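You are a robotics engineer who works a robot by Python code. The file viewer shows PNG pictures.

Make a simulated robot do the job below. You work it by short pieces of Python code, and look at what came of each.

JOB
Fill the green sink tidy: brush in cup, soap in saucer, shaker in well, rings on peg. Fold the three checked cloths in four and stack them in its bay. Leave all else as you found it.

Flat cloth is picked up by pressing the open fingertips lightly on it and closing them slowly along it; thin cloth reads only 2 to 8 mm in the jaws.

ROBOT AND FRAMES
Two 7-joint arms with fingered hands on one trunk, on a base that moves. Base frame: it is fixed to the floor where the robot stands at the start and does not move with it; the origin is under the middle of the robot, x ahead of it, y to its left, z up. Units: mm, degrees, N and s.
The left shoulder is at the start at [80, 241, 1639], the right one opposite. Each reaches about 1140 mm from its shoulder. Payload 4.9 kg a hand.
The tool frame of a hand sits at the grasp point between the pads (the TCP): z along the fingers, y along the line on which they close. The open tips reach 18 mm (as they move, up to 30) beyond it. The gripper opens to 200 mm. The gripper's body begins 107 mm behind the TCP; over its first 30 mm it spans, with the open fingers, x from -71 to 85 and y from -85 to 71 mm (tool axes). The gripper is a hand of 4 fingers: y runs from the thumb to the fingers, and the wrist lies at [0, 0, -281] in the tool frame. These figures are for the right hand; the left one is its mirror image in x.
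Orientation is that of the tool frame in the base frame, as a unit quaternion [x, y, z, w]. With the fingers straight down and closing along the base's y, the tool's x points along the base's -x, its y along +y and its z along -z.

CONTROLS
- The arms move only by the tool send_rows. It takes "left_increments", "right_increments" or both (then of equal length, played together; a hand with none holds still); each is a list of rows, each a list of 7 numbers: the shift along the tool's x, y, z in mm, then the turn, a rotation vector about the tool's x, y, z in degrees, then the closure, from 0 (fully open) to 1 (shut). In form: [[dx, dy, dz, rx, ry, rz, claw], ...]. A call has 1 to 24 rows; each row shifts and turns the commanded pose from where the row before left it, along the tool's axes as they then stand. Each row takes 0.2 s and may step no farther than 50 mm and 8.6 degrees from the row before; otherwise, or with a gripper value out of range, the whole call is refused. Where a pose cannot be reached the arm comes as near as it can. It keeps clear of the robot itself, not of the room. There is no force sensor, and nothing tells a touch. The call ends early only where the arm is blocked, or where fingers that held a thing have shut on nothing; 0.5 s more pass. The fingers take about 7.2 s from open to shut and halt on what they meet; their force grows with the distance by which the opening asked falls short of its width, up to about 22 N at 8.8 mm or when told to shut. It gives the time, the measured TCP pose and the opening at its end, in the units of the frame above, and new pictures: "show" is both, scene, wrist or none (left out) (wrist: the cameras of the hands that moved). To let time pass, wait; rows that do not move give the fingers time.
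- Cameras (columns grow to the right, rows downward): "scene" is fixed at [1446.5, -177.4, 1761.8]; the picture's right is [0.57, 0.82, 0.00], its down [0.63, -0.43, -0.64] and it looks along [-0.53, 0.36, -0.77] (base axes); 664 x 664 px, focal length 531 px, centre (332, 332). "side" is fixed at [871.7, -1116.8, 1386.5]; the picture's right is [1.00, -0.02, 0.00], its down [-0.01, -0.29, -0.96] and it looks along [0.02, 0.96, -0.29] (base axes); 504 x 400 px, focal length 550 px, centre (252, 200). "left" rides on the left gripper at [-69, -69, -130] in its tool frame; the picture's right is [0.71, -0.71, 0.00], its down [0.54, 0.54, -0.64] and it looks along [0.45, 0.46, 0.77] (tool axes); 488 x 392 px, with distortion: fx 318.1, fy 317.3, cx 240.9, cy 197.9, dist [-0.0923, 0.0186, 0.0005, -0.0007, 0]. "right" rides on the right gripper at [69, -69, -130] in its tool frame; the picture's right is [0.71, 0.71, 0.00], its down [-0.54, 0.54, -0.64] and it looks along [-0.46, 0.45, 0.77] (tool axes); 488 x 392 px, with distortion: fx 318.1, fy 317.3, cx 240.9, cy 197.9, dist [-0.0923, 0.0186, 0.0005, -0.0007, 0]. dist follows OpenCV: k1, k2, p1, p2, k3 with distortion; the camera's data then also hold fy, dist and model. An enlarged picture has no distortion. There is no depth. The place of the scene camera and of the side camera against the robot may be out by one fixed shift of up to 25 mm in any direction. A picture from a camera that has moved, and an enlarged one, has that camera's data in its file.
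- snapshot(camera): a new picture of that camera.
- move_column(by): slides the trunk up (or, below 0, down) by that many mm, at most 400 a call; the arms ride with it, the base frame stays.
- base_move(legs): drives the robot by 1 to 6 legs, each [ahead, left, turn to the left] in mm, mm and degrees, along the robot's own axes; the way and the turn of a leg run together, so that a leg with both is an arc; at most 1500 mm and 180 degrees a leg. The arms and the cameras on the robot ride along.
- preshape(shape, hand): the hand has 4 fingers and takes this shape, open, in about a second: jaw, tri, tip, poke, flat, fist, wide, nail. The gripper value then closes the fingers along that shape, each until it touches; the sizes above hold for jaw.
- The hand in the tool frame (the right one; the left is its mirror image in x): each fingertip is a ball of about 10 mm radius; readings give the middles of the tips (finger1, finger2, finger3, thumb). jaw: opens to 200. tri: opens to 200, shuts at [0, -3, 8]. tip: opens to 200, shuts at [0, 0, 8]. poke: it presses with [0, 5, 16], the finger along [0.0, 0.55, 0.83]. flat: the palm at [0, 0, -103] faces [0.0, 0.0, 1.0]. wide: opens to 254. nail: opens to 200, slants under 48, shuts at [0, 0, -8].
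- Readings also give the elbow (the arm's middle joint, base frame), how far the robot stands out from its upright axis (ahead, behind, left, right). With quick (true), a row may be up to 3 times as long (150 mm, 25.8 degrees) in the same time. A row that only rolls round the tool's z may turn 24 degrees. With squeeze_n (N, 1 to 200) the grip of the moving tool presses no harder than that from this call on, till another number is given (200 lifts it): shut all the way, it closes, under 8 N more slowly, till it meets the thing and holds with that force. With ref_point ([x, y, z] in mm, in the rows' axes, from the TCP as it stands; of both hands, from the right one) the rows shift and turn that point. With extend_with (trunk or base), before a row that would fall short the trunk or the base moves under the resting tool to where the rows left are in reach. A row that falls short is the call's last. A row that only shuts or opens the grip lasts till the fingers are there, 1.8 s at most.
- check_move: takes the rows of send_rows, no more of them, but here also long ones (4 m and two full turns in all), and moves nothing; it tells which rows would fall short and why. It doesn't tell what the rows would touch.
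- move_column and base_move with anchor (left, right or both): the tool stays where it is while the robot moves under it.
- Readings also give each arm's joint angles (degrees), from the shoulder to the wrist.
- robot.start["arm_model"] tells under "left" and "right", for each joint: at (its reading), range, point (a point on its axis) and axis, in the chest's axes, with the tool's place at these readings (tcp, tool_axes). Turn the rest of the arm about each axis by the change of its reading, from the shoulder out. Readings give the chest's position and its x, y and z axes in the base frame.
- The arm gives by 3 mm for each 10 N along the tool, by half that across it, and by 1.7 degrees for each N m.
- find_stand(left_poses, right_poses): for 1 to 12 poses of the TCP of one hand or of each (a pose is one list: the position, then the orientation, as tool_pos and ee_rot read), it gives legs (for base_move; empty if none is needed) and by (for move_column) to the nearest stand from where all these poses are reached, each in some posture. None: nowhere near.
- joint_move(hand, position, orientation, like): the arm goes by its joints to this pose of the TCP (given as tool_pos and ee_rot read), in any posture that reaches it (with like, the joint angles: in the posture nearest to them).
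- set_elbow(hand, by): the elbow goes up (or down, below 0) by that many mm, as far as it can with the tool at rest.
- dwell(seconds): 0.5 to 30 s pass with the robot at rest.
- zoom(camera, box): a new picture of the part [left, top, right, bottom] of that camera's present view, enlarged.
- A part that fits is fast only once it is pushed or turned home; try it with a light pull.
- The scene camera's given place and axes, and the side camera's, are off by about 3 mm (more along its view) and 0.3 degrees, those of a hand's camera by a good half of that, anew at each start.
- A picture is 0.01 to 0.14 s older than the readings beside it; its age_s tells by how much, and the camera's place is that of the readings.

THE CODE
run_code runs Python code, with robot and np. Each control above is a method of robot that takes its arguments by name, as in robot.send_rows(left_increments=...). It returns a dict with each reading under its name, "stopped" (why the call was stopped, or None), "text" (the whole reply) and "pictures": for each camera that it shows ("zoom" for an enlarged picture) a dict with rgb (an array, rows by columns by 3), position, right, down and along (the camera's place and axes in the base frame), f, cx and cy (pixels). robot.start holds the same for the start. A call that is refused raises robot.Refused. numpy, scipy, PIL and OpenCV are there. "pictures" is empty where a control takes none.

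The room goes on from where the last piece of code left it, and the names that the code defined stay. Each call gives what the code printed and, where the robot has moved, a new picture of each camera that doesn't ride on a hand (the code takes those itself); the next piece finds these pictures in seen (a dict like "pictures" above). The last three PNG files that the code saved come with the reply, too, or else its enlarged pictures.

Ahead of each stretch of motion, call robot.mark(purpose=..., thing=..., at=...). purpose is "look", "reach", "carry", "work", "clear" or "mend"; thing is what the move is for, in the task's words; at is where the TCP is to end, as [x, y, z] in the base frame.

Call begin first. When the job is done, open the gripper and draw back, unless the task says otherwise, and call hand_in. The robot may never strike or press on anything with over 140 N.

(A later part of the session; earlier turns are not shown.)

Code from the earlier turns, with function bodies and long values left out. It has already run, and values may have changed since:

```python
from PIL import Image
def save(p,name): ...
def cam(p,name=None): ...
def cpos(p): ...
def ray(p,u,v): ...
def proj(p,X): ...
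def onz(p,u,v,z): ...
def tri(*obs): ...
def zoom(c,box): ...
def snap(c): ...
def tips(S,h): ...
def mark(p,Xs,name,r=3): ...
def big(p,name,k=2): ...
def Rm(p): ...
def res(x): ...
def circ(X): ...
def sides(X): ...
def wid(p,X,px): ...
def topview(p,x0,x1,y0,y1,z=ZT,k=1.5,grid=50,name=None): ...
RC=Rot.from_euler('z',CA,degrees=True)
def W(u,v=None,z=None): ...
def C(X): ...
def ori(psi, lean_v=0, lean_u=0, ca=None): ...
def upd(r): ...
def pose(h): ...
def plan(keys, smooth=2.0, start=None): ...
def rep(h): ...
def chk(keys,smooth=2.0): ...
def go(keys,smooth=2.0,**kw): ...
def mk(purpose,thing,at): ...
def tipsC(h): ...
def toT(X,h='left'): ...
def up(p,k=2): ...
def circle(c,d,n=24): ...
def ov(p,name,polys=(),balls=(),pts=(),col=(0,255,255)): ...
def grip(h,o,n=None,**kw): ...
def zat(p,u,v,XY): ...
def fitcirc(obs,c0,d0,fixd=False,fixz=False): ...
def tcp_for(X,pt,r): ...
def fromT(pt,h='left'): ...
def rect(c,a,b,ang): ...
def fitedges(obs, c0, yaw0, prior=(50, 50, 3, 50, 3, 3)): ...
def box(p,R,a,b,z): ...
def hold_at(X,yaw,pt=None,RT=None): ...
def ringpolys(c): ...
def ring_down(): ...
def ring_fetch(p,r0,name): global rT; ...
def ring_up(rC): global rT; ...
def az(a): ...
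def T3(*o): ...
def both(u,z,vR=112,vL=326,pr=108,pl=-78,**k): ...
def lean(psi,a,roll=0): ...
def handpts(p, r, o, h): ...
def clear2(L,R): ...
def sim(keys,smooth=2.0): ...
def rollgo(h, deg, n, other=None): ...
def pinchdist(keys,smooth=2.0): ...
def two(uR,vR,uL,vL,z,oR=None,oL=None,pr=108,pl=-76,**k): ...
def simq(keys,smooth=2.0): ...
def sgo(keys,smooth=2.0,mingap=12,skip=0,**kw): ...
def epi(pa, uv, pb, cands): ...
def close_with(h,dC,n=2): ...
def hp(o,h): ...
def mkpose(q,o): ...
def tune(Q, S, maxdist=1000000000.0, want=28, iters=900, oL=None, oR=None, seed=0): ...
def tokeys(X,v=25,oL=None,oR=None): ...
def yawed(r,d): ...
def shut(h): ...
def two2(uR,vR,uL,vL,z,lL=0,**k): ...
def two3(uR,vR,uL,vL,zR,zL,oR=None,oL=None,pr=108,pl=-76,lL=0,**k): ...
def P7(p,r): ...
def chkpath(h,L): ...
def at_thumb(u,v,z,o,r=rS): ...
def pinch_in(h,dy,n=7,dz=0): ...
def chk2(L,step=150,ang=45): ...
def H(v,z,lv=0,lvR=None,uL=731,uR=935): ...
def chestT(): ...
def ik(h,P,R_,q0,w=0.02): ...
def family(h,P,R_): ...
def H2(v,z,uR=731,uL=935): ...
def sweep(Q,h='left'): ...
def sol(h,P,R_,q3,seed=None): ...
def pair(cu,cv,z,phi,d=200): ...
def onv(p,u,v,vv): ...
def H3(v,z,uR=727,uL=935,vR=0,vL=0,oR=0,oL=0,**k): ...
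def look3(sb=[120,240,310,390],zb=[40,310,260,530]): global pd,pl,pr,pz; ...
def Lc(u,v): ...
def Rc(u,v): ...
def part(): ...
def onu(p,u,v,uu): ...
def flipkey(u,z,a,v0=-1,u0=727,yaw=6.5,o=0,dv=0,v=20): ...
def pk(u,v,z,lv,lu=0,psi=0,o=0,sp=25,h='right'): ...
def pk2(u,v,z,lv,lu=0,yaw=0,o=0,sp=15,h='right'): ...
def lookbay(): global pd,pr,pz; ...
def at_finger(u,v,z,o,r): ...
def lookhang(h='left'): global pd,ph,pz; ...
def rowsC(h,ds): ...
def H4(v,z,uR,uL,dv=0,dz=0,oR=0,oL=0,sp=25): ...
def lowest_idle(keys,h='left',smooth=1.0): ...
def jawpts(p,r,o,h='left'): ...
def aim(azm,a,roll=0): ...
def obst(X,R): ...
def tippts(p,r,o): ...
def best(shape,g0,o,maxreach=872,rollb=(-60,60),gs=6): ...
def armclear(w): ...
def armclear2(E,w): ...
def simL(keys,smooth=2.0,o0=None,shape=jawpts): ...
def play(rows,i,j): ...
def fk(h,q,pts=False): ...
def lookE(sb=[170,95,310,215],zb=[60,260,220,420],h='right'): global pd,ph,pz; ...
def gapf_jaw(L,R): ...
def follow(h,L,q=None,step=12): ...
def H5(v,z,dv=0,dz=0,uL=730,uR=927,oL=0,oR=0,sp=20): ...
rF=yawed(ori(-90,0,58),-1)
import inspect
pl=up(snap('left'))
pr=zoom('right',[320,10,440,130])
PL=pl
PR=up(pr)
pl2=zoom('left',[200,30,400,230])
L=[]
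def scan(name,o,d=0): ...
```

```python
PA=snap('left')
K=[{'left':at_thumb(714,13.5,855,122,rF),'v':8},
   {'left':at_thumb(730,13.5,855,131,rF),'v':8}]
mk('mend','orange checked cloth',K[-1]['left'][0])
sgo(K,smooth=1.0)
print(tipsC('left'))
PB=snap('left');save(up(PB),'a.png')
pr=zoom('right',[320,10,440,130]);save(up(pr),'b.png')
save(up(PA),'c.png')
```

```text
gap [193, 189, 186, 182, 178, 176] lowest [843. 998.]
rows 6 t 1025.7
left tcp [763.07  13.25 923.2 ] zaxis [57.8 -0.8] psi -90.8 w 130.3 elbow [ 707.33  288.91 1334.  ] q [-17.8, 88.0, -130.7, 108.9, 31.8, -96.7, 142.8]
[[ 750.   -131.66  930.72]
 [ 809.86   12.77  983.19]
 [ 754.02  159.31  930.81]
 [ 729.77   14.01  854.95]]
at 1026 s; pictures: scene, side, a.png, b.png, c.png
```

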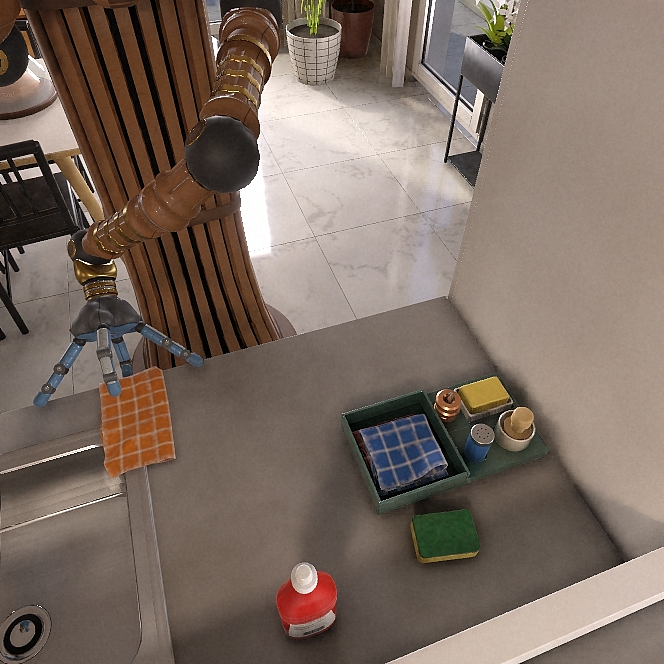

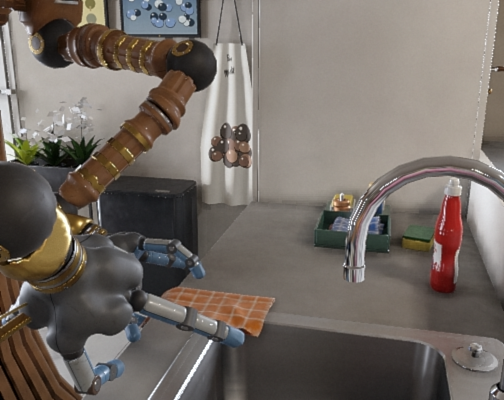

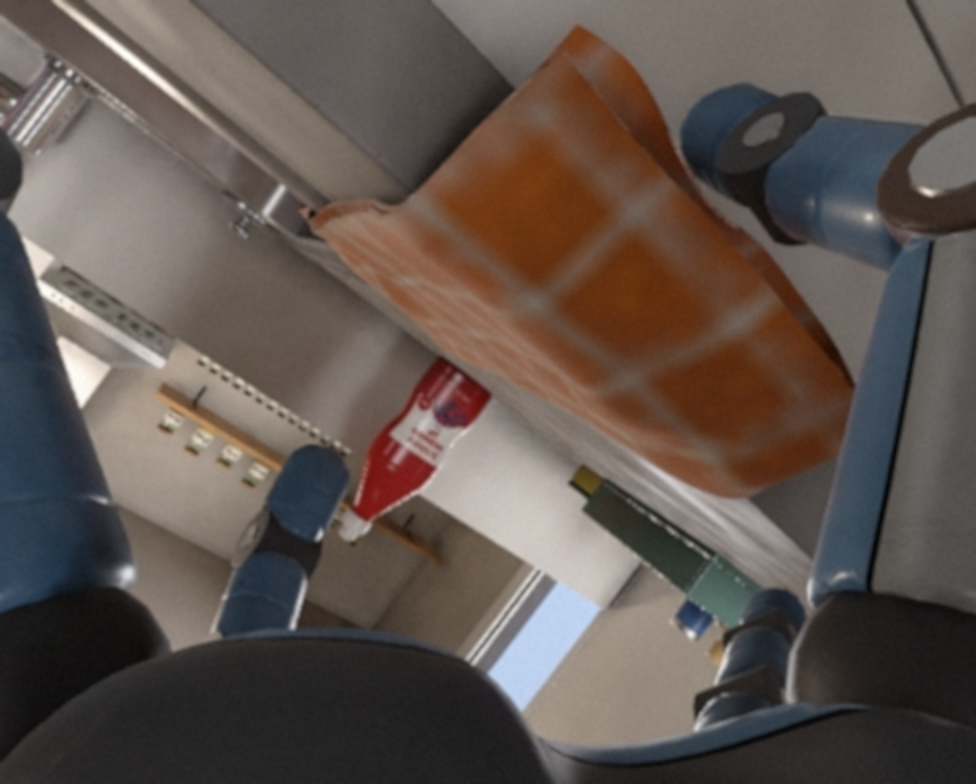

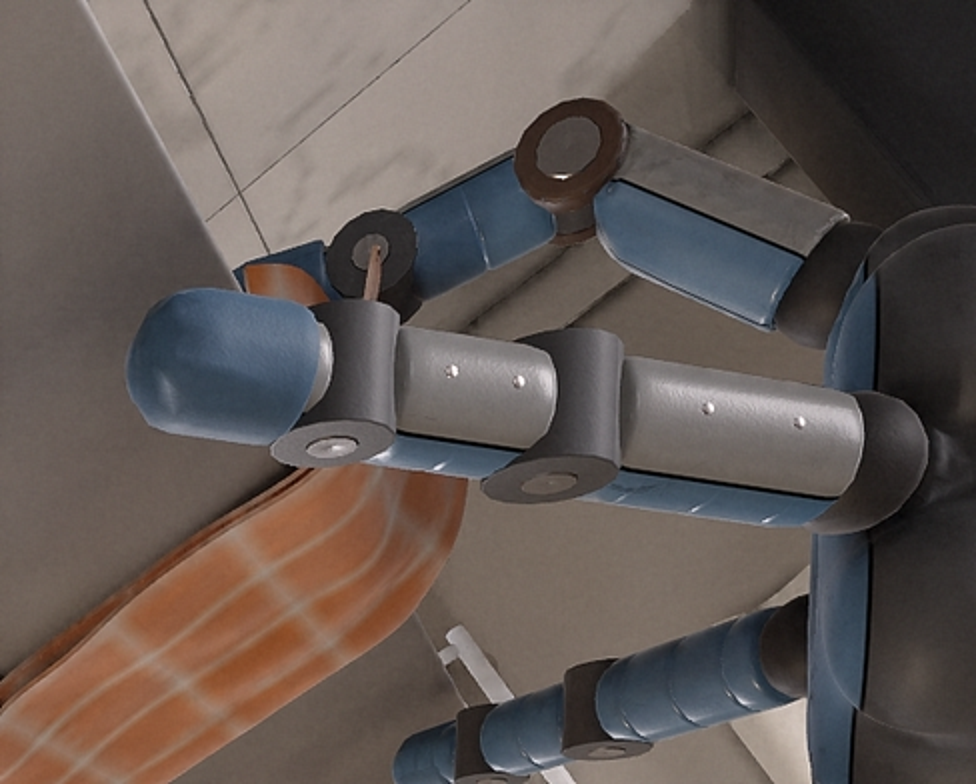

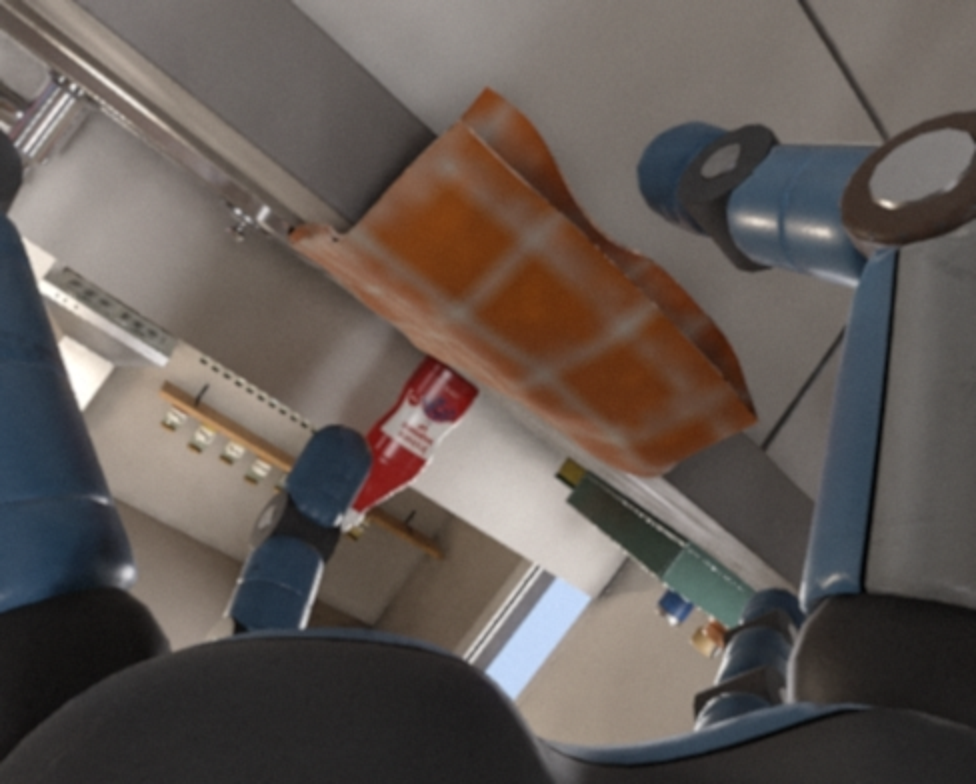

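```python
A=up(PA);B=up(PB)
for uu in (740,750,756,765,780,800):
    print(uu,np.round(onu(A,801,0,uu),1),np.round(onu(A,885,135,uu),1),np.round(onu(B,908,0,uu),1),np.round(onu(B,963,103,uu),1))
T3((A,488,90),(B,579,27));T3((A,462,122),(B,565,52));T3((A,600,238),(B,722,222));T3((A,638,253),(B,742,230))
pl2=zoom('left',[300,10,460,170]);save(up(pl2),'a.png')
```

```text
740 [740.   30.2 769.1] [740.   87.3 768.4] [740.   38.6 778.3] [740.   76.2 777. ]
750 [750.   35.6 759.2] [750.   96.3 758.4] [750.   46.  765.8] [750.   86.6 764.4]
756 [756.   38.8 753.2] [756.  101.7 752.4] [756.   50.4 758.4] [756.   92.8 756.9]
765 [765.   43.6 744.3] [765.  109.8 743.4] [765.   57.1 747.1] [765.  102.2 745.6]
780 [780.   51.7 729.3] [780.  123.3 728.5] [780.   68.2 728.4] [780.  117.8 726.7]
800 [800.   62.4 709.5] [800.  141.3 708.5] [800.   82.9 703.5] [800.  138.6 701.6]
[727.45 -27.77 865.78] [0.0, 0.0]
[707.7  -31.53 882.23] [0.0, 0.0]
[706.93   8.24 880.06] [1.1, 1.1]
[724.96  27.34 868.  ] [0.4, 0.4]
at 1026 s; pictures: a.png
```

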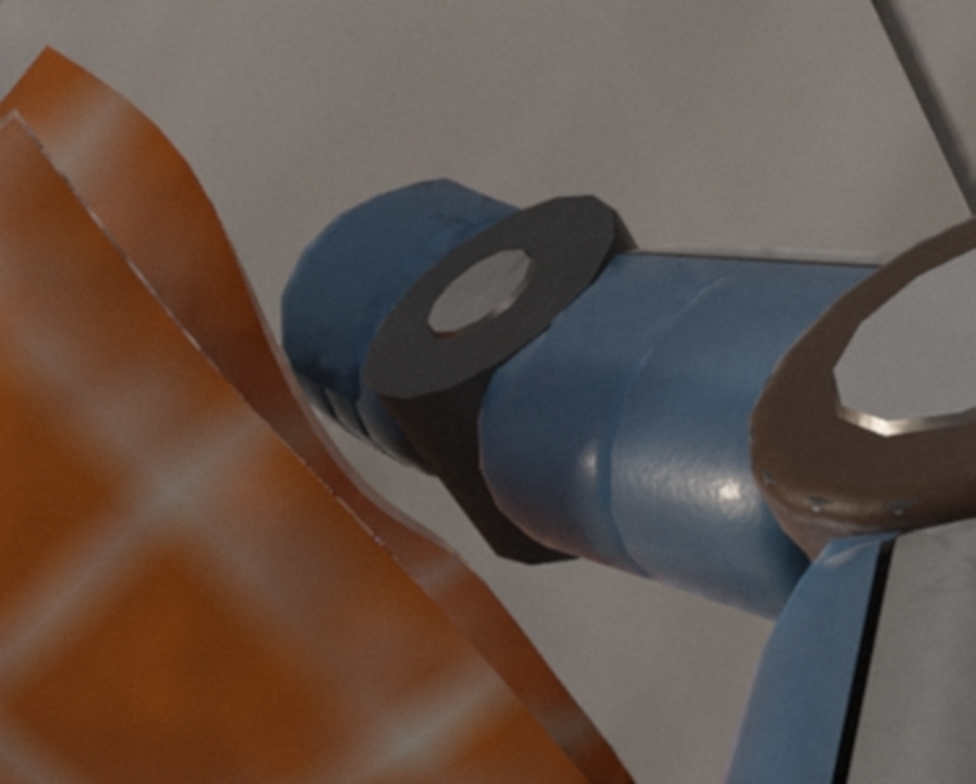

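```python
K=[{'left':at_thumb(737,13.5,855,131,rF),'v':6},
   {'left':at_thumb(737,13.5,863,124,rF),'v':6},
   {'left':at_thumb(729,13.5,866,116,rF),'v':6},
   {'left':at_thumb(722,13.5,872,105,rF),'v':6},
   {'left':at_thumb(718,13.5,882,90,rF),'v':6},
   {'left':at_thumb(716,13.5,893,72,rF),'v':6},
   {'left':at_thumb(715,13.5,904,52,rF),'v':6},
   {'left':at_thumb(715,13.5,912,36,rF),'v':6}]
mk('mend','orange checked cloth',K[-1]['left'][0])
sgo(K,smooth=1.0)
print(tipsC('left'))
pl=zoom('left',[140,60,360,235]);save(up(pl),'a.png')
pr=zoom('right',[340,30,420,120]);save(up(pr),'b.png')
pz=zoom('scene',[60,340,200,520]);save(pz,'c.png')
```

```text
gap [175, 173, 172, 173, 175, 177, 178, 178, 179, 179, 180, 180, 181, 181, 181, 182, 182, 183, 184, 184] lowest [845. 998.]
rows 20 t 1030.2
left tcp [724.12  12.96 939.2 ] zaxis [58.2 -1.2] psi -91.2 w 38.2 elbow [ 702.    274.03 1337.  ] q [-19.7, 88.5, -129.6, 113.3, 33.3, -101.6, 145.2]
[[ 710.86 -130.86  945.94]
 [ 739.61   12.02  955.12]
 [ 719.63  153.21  944.22]
 [ 716.18   12.8   913.65]]
at 1031 s; pictures: scene, side, a.png, b.png, c.png
```

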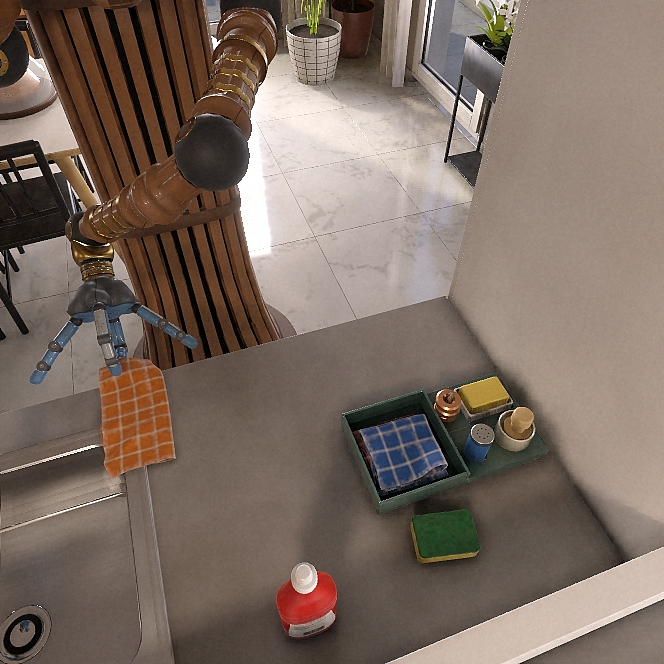

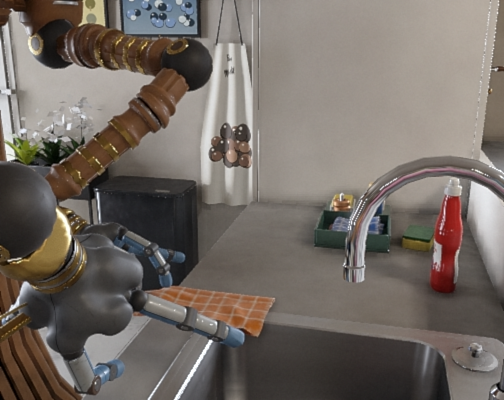

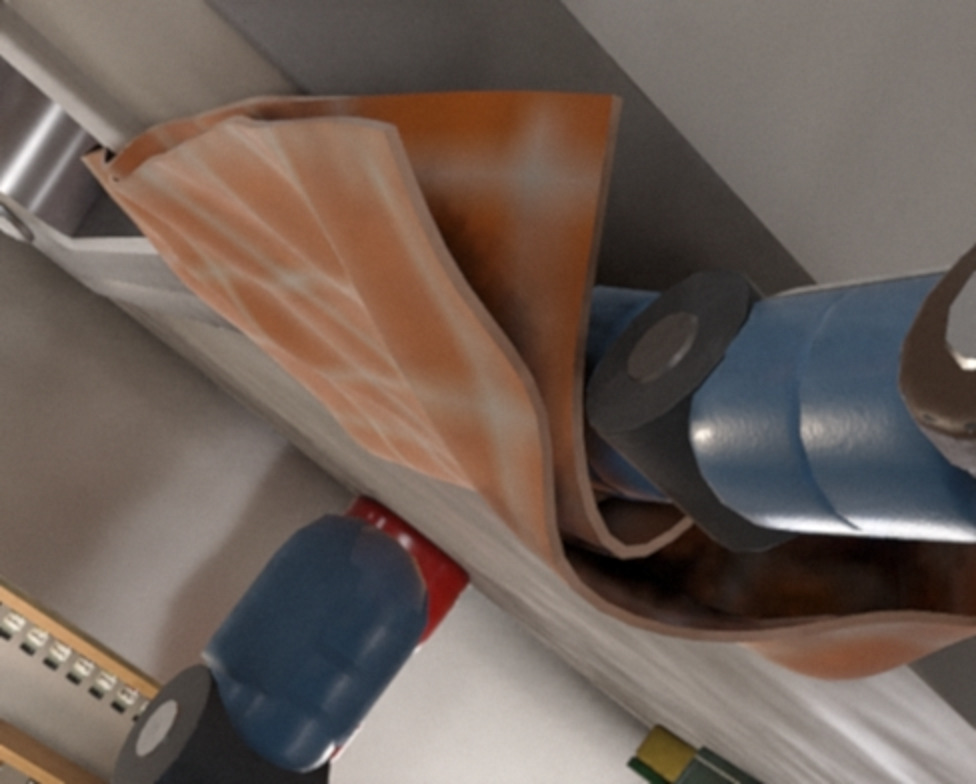

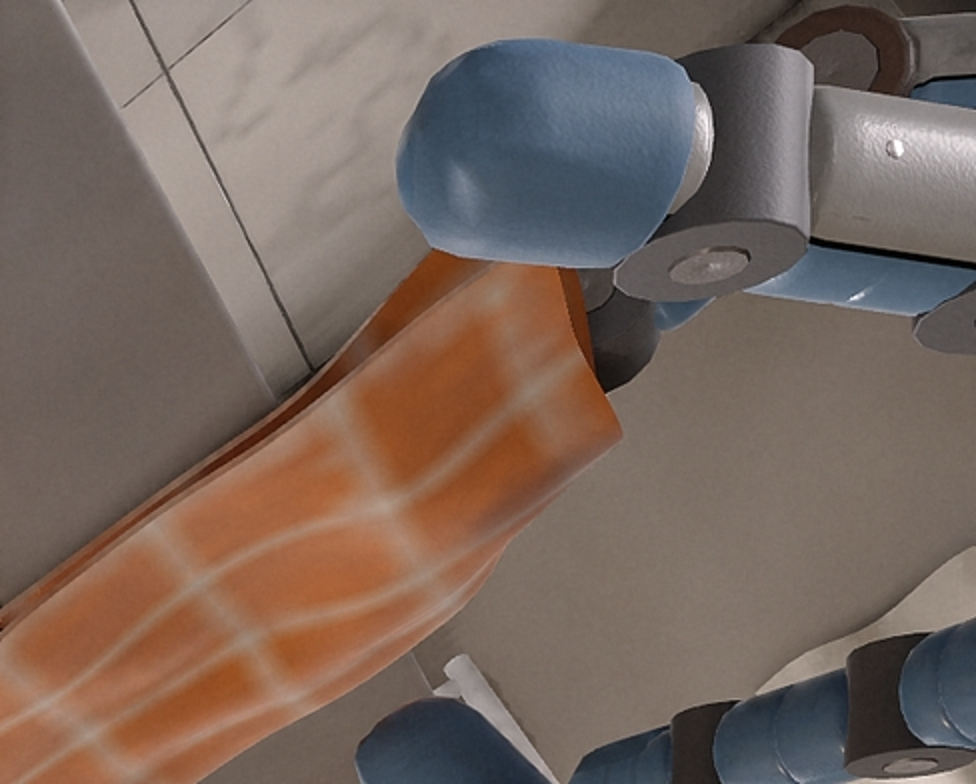

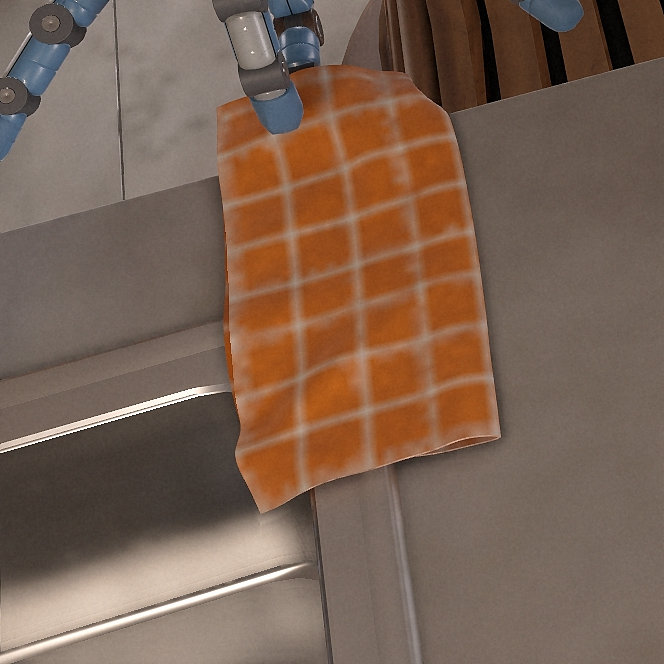

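```python
p,r=pose('left');mk('mend','orange checked cloth',p+r.apply([0,-18,0]))
pinch_in('left',-18,7,0)
print(tipsC('left'))
pl=zoom('left',[140,60,360,235]);save(up(pl),'a.png')
pr=zoom('right',[340,30,420,120]);save(up(pr),'b.png')
pz=zoom('scene',[60,340,200,520]);save(pz,'c.png')
```

```text
pinch None 1033.0 0.0 [[-135.1, 0.2, -5.3], [-0.1, 14.9, 11.7], [135.6, -0.2, -3.7], [-0.1, -3.9, 10.1]]
left tcp [713.54  13.02 923.8 ] zaxis [58.2 -1.2] psi -91.2 w 0.0 elbow [ 698.2   268.87 1321.  ] q [-20.5, 86.4, -130.1, 112.5, 32.3, -102.5, 145.9]
[[ 705.97 -121.93  927.02]
 [ 731.33   12.52  930.31]
 [ 713.48  148.66  925.32]
 [ 720.07   12.75  915.17]]
at 1034 s; pictures: scene, side, a.png, b.png, c.png
```

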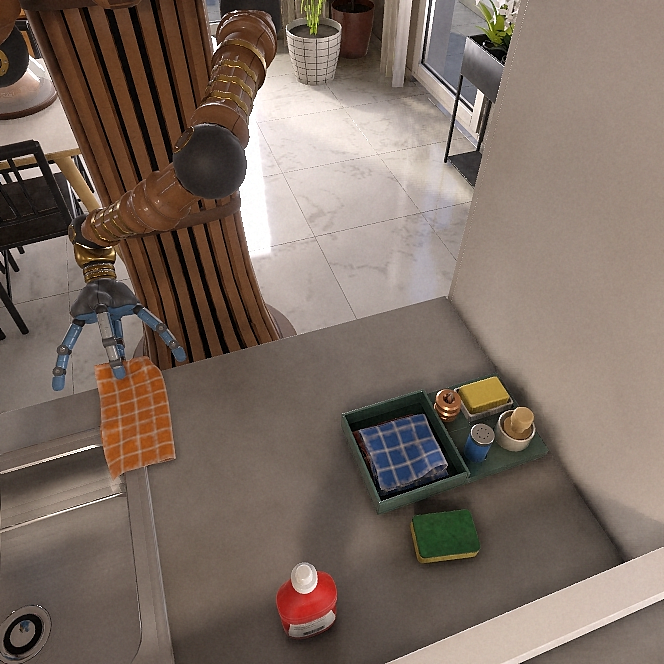

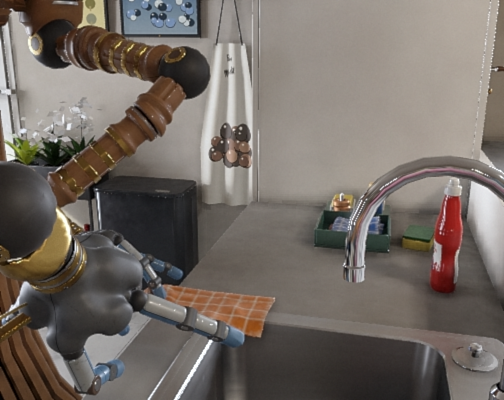

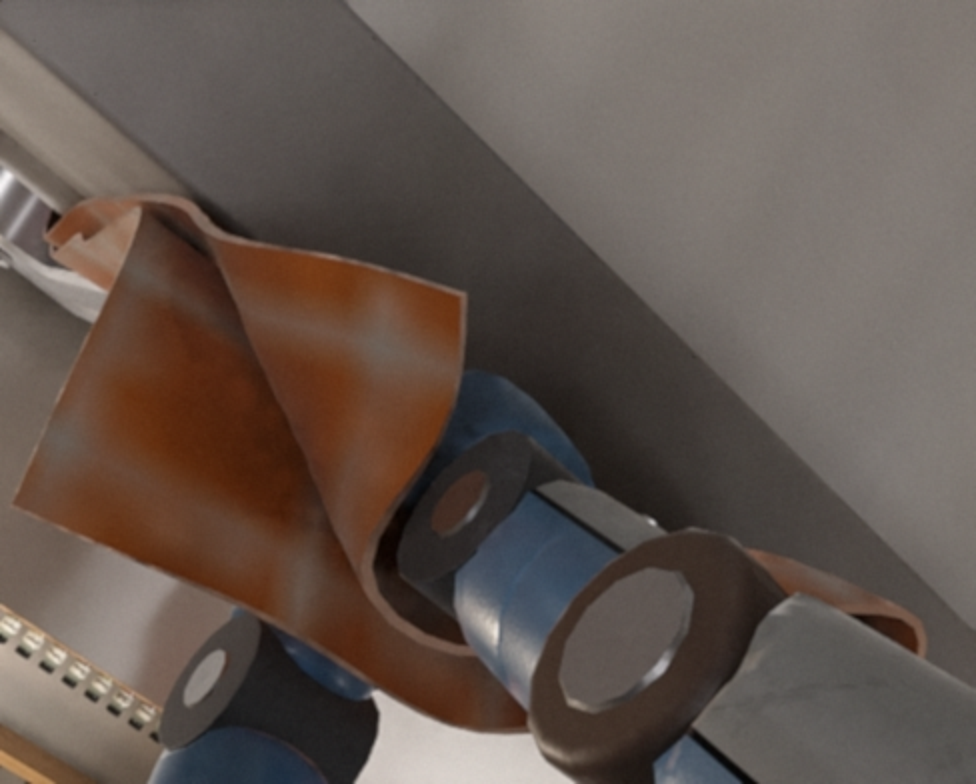

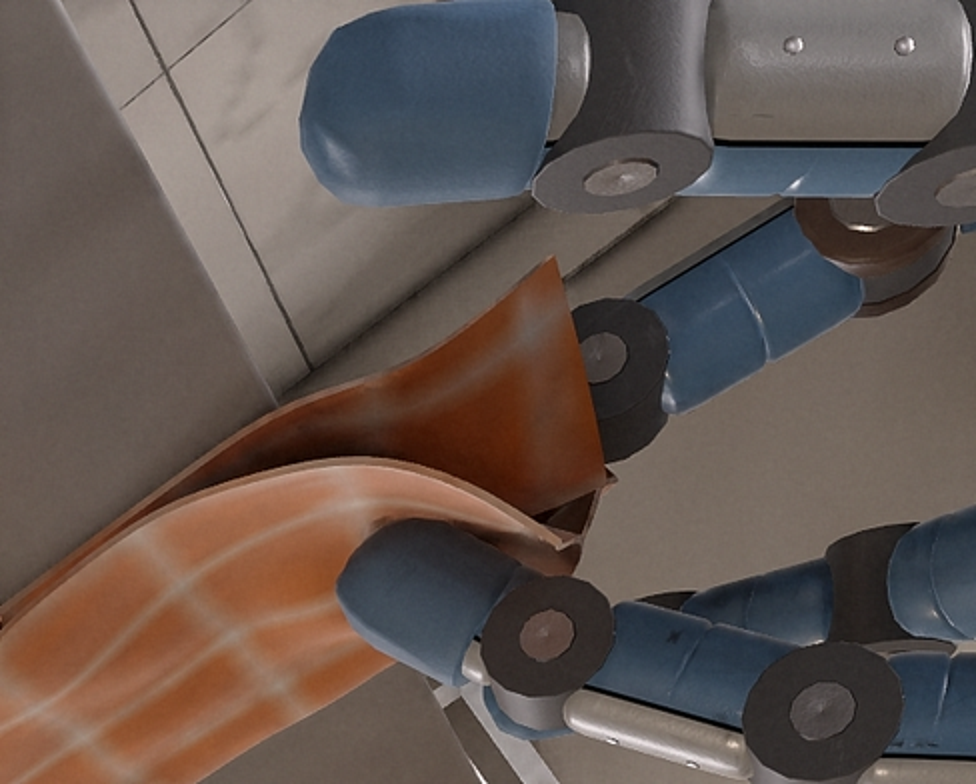

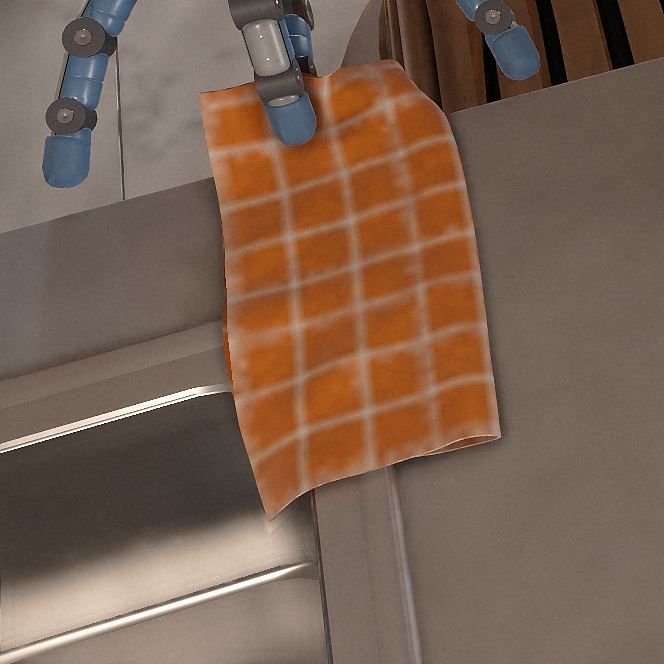

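```python
for q in [(498,437),(400,466),(310,492),(270,522)]:
    print(q,np.round(C(onz(pz,*q,914)),1))
fl=lambda u,z,a,v=20: flipkey(u,z,a,v0=13,u0=723,yaw=-1.5,v=v)
K=[fl(735,956,44),fl(771,992,22),fl(812,1004,4),fl(852,990,-4),fl(881,960,-6)]
o=simq(K);print(np.round(o.T))
print(lowest_idle(K) if 'lowest_idle' in globals() else '')
rows,_,_=plan(K);print(len(rows['left']))
print(robot.check_move(left_increments=rows['left'][:24])['text'][:400])
```

```text
(498, 437) [937.1  83.5 914. ]
(400, 466) [936.9  37.7 914. ]
(310, 492) [936.4  -3.4 914. ]
(270, 522) [945.5 -22.2 914. ]
[[211. 202. 191. 179. 169. 159. 152. 148. 146. 149. 154. 162. 169. 170.]
 [882. 901. 927. 952. 966. 978. 987. 992. 993. 988. 978. 966. 956. 952.]
 [998. 998. 998. 998. 998. 998. 998. 998. 998. 998. 998. 998. 998. 998.]]
[32.6 27.4 10.8 15.8]
14
every row is in reach
left fingertips at the last pose, as now bent (base frame): [[822.0, -330.0, 965.0], [869.0, -224.0, 956.0], [887.0, -108.0, 964.0], [851.0, -219.0, 961.0]]
at 1037 s; pictures: scene, side
```

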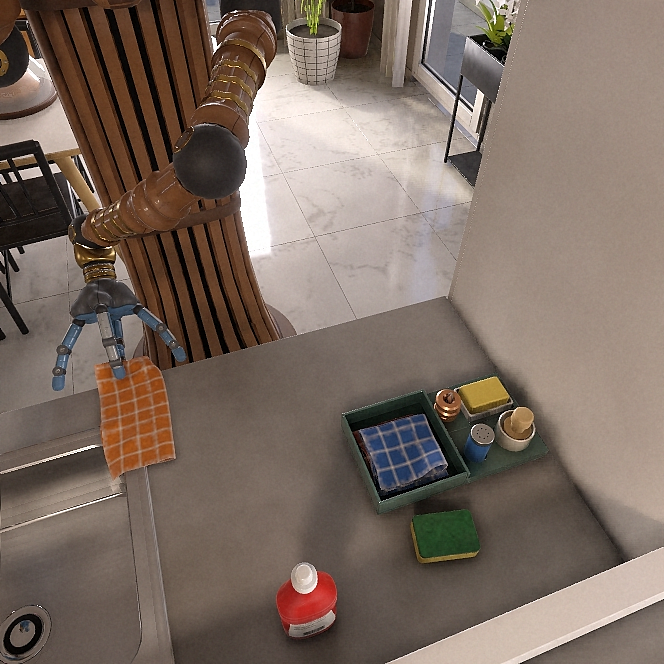

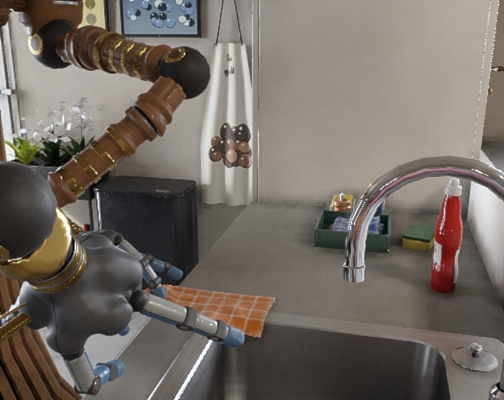

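```python
mk('work','orange checked cloth',K[-1]['left'][0])
sgo(K)
print(tipsC('left'))
pd=up(zoom('side',[170,250,310,360]));save(pd,'a.png')
pz=zoom('scene',[70,350,230,510]);save(pz,'b.png')
pl=snap('left');pr=snap('right')
Image.fromarray(np.hstack([pl['rgb'],pr['rgb']])).resize((1464,588)).save('c.png')
```

```text
gap [211, 202, 191, 179, 169, 159, 152, 148, 146, 149, 154, 162, 169, 170] lowest [882. 998.]
rows 14 t 1039.7
left tcp [882.41   9.1  970.8 ] zaxis [-6.1 -0. ] psi -91.2 w 0.0 elbow [ 729.83  378.8  1340.  ] q [-4.7, 86.4, -102.0, 66.7, 97.3, -79.5, 67.2]
[[ 879.1  -105.27  965.03]
 [ 896.8     8.47  956.89]
 [ 883.85  126.07  963.29]
 [ 878.2     9.46  961.5 ]]
at 1041 s; pictures: scene, side, a.png, b.png, c.png
```

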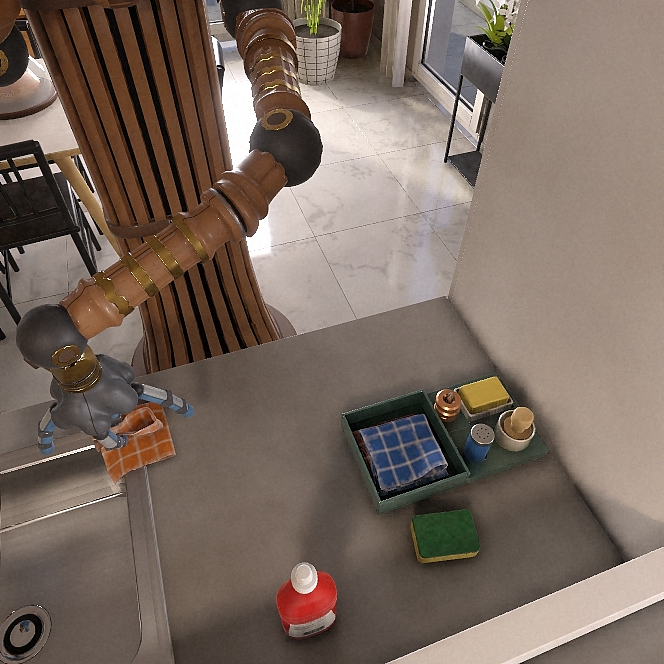

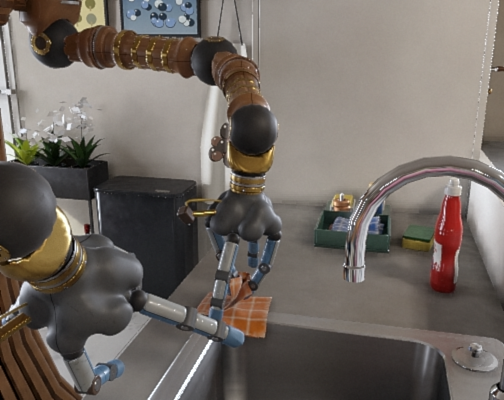

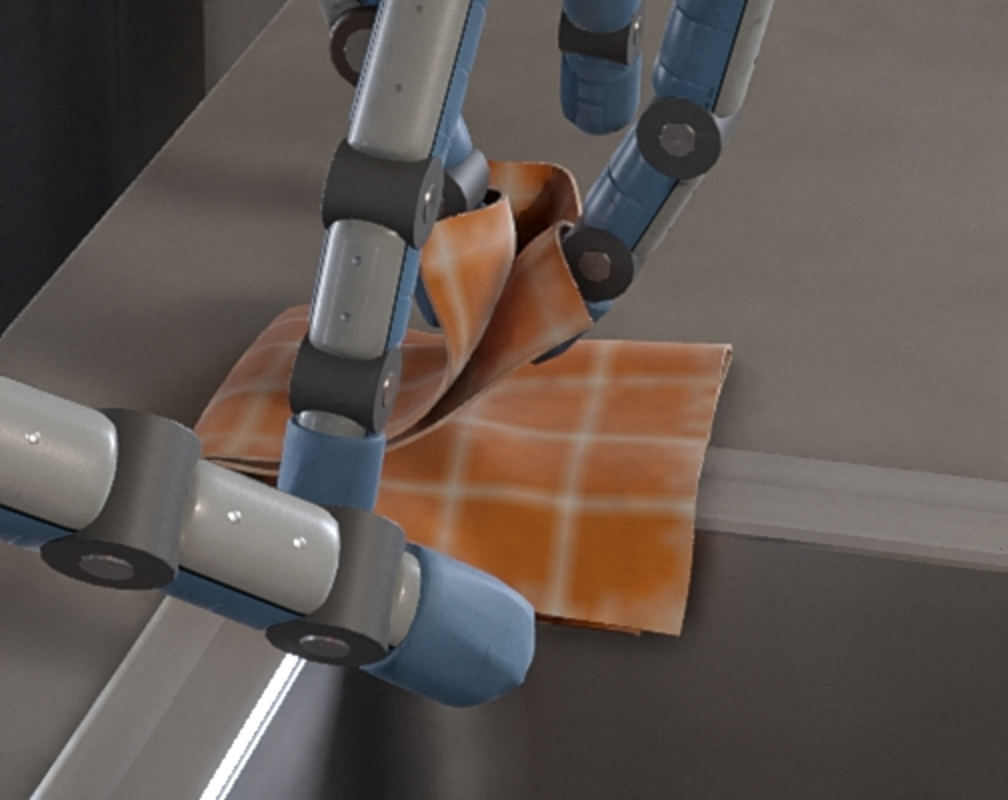

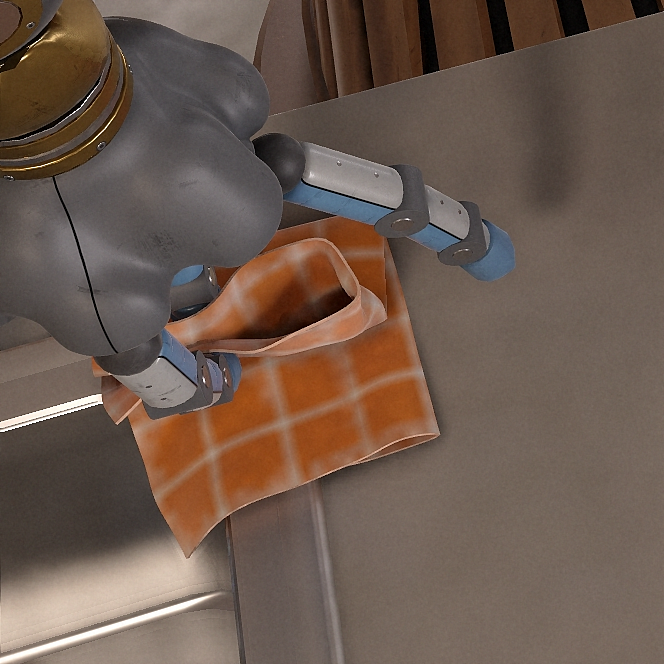

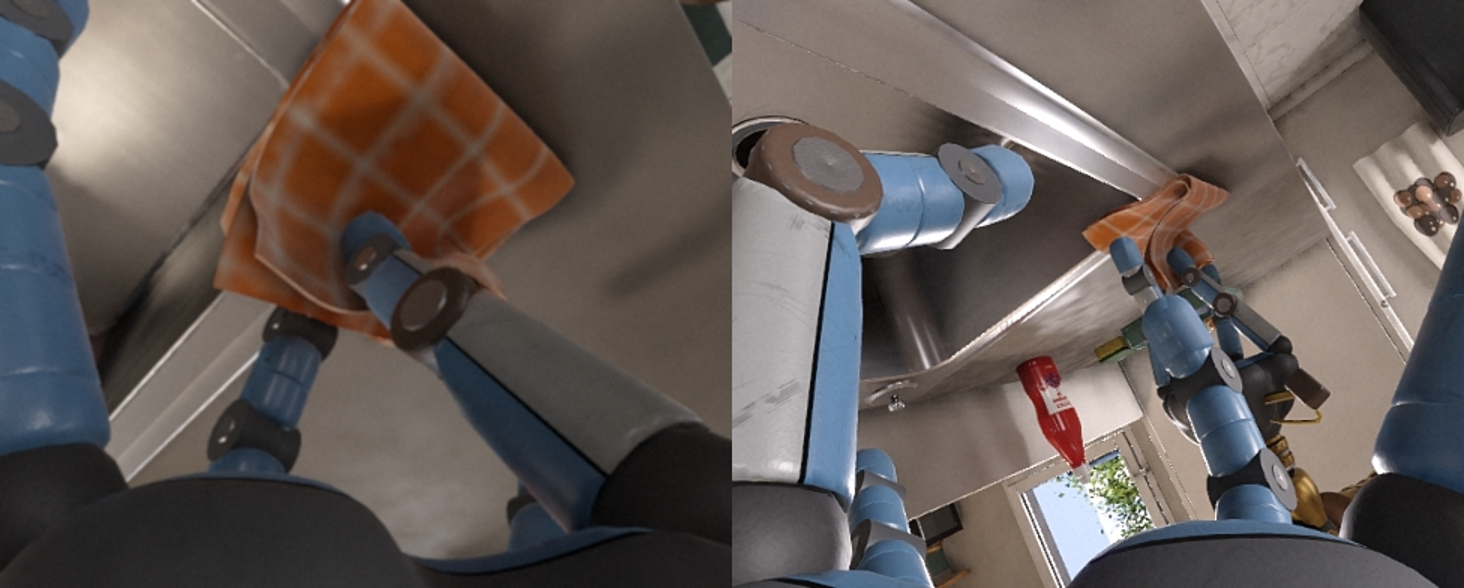

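```python
PL=pl
print('fold',np.round(C(onz(pz,378,220,920)),1),np.round(C(onz(PL,382,122,920)),1),np.round(C(onz(PL,238,0,920)),1), np.round(onv(pd,200,462,-30),1))
print('far',np.round(C(onz(pz,440,435,914)),1),np.round(C(onz(pz,230,518,914)),1))
K=[fl(893,947,-8,v=10),fl(899,937,-10,v=8)]
mk('work','orange checked cloth',K[-1]['left'][0])
sgo(K,smooth=1.0)
print(tipsC('left'))
pd=up(zoom('side',[170,250,310,360]));save(pd,'a.png')
pz=zoom('scene',[70,350,230,510]);save(pz,'b.png')
pl=snap('left');pr=zoom('right',[220,90,360,202])
Image.fromarray(np.hstack([pl['rgb'],np.array(Image.fromarray(pr['rgb']).resize((488,392)))])).resize((1464,588)).save('c.png')
```

```text
fold [818.3  76.7 920. ] [809.   72.5 920. ] [824.1 -43.3 920. ] [822.7 -30.  926.7]
far [930.7  86.2 914. ] [939.9  -1.4 914. ]
gap [171, 171, 172, 173, 174] lowest [928. 998.]
rows 5 t 1042.4
left tcp [900.89   8.14 948.1 ] zaxis [-9.7  0.3] psi -91.8 w 0.0 elbow [ 722.52  351.99 1317.  ] q [-8.2, 83.4, -100.8, 55.7, 99.1, -81.9, 59.3]
[[ 895.94 -106.15  942.05]
 [ 914.38    7.43  933.32]
 [ 903.17  125.14  941.03]
 [ 896.12    8.6   939.08]]
at 1044 s; pictures: scene, side, a.png, b.png, c.png
```

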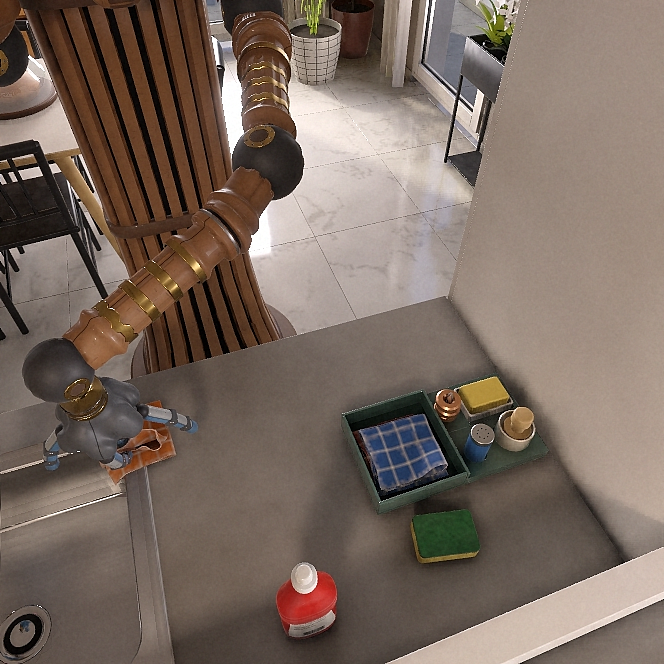

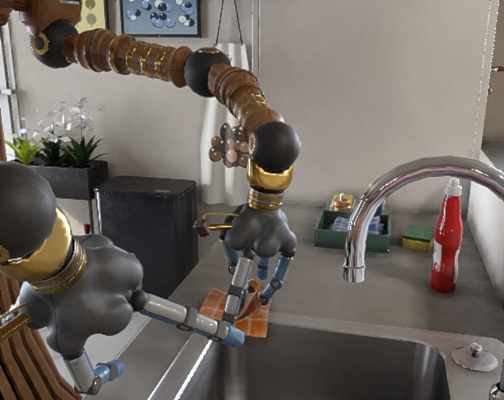

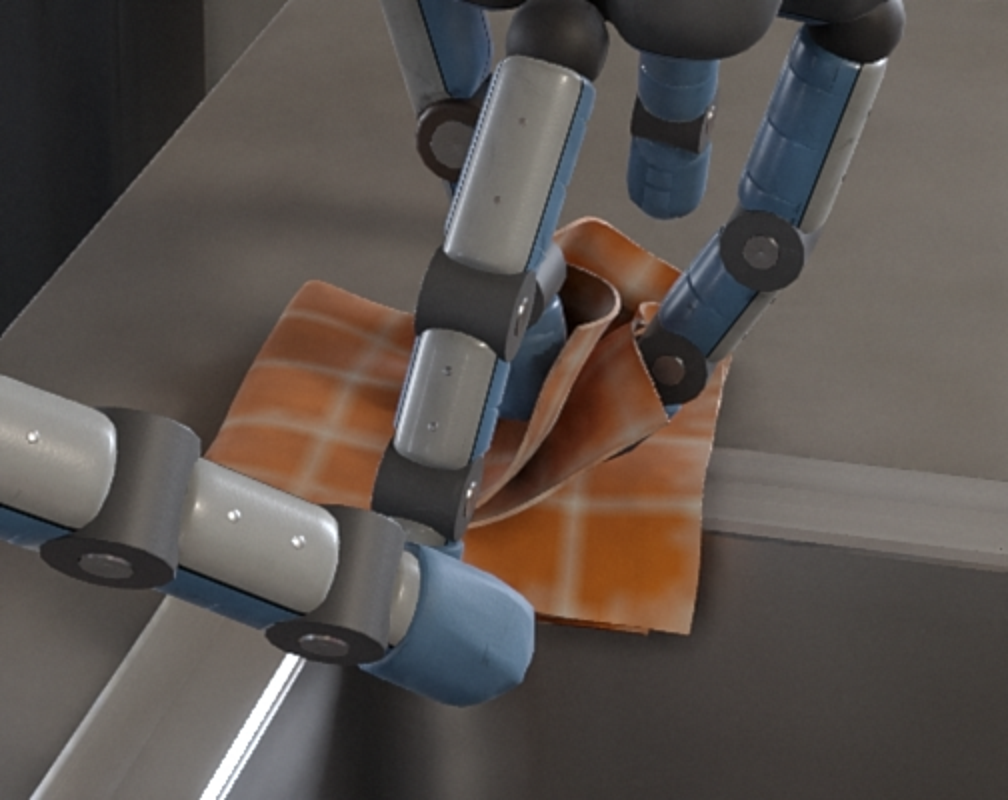

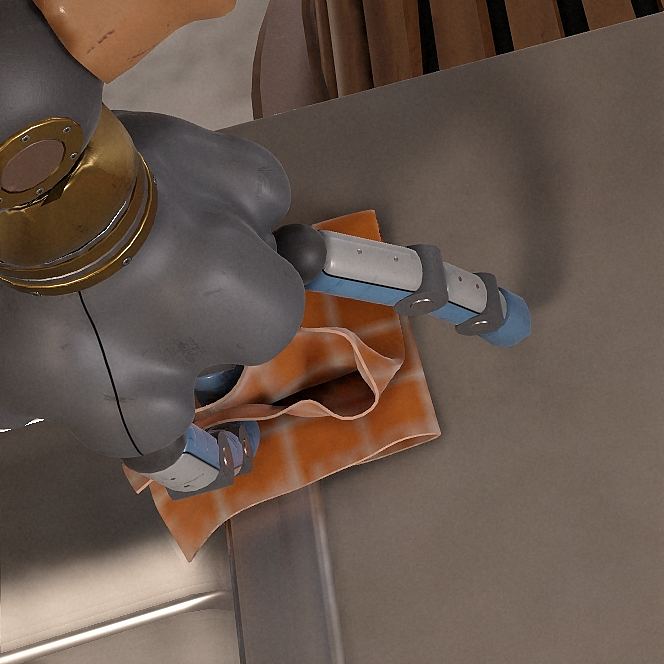

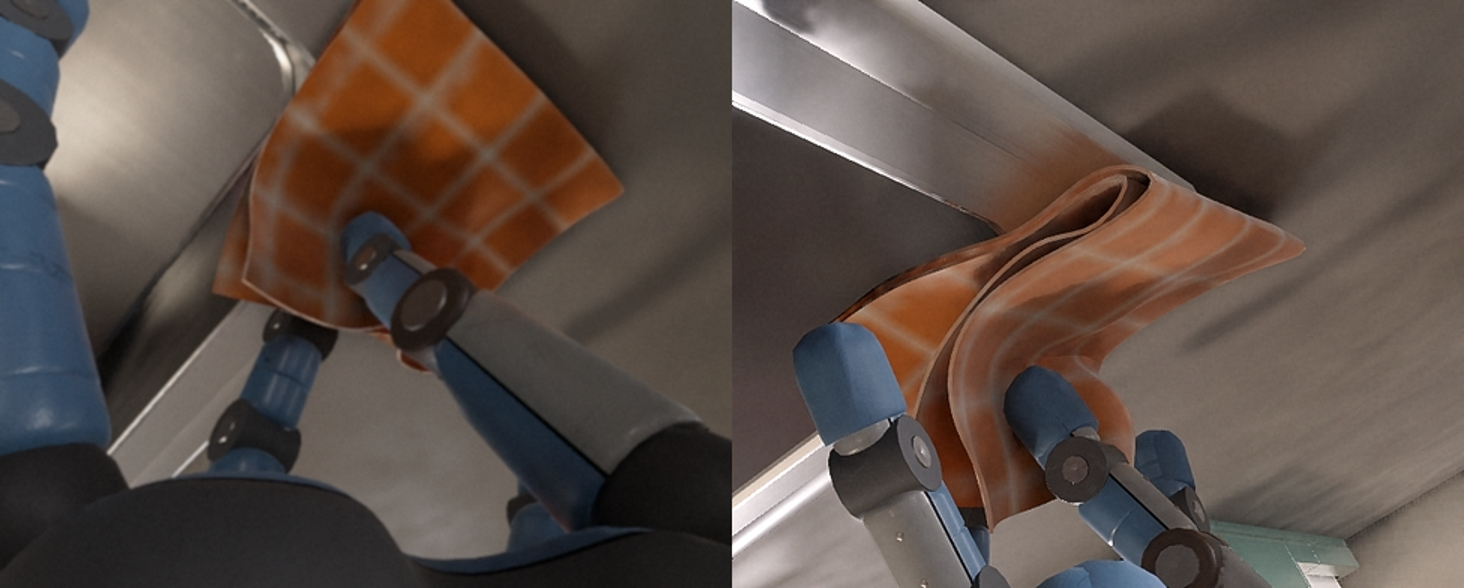

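```python
print('fold left corner');a=T3((pz,376,211),(pd,312,282),(pl,415,127))
b=T3((pz,440,433),(pd,731,350))
print('fold right',np.round(onv(pr,(1140-732)/1.5,168/1.5,-30),1))
print('far right');c=T3((pz,191,561),(pd,690,633),(pl,143,196))
print(np.round(C(onz(pz,230,518,914)),1),np.round(C(onz(pz,440,433,914)),1))
print(np.round(C(onz(pl,240,0,925)),1),np.round(C(onz(pl,300,0,925)),1),np.round(C(onz(pl,415,127,925)),1))
```

```text
fold left corner
[816.07  76.8  923.76] [0.3, 0.8, 0.9]
[930.    86.35 913.84] [0.3, 0.3]
fold right [828.1 -30.  914.6]
far right
[951.73 -21.28 904.81] [2.9, 12.6, 13.0]
[939.9  -1.4 914. ] [929.8  86.4 914. ]
[840.2 -44.9 925. ] [821.2 -24.8 925. ] [815.9  74.9 925. ]
at 1044 s; pictures: none, as the robot has not moved
```

```python
yw=2.5;vv=11.5
r0=yawed(ori(-90,0,-3),yw)
K=[flipkey(901,937,-9,v0=vv,u0=901,yaw=yw,v=6),
   {'left':at_thumb(893,vv,939,42,r0),'n':8},
   {'left':at_thumb(921,vv+1,941,48,r0),'v':8},
   {'left':at_thumb(928,vv+1,985,52,r0),'v':20}]
K[0]['n']=1.5
print(np.round(simq(K).T))
mk('clear','orange checked cloth',K[-1]['left'][0])
sgo(K,smooth=1.0)
print(tipsC('left'))
pd=up(zoom('side',[170,250,310,360]));save(pd,'a.png')
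pz=zoom('scene',[70,370,210,510]);save(pz,'b.png')
pl=snap('left');pr=zoom('right',[220,90,360,202])
Image.fromarray(np.hstack([pl['rgb'],np.array(Image.fromarray(pr['rgb']).resize((488,392)))])).resize((1464,588)).save('c.png')
```

```text
[[173. 174. 167. 169. 171. 172. 174. 175. 176. 177. 176. 175. 174. 174.
  170. 163. 158. 157.]
 [929. 928. 928. 927. 927. 926. 926. 926. 926. 925. 926. 926. 926. 927.
  935. 952. 966. 971.]
 [998. 998. 998. 998. 998. 998. 998. 998. 998. 998. 998. 998. 998. 998.
  998. 998. 998. 998.]]
gap [173, 174, 168, 170, 171, 173, 174, 176, 176, 177, 176, 175, 174, 173, 167, 160, 157] lowest [925. 998.]
rows 17 t 1047.8
left tcp [964.01  13.67 990.7 ] zaxis [-3.1  0.1] psi -87.4 w 53.0 elbow [ 723.17  341.82 1345.  ] q [-9.5, 87.1, -101.2, 50.3, 97.6, -80.9, 59.9]
[[ 971.22 -132.6  1002.47]
 [ 999.57   15.31  980.3 ]
 [ 958.16  157.5  1002.49]
 [ 927.47   12.26  984.83]]
at 1048 s; pictures: scene, side, a.png, b.png, c.png
```

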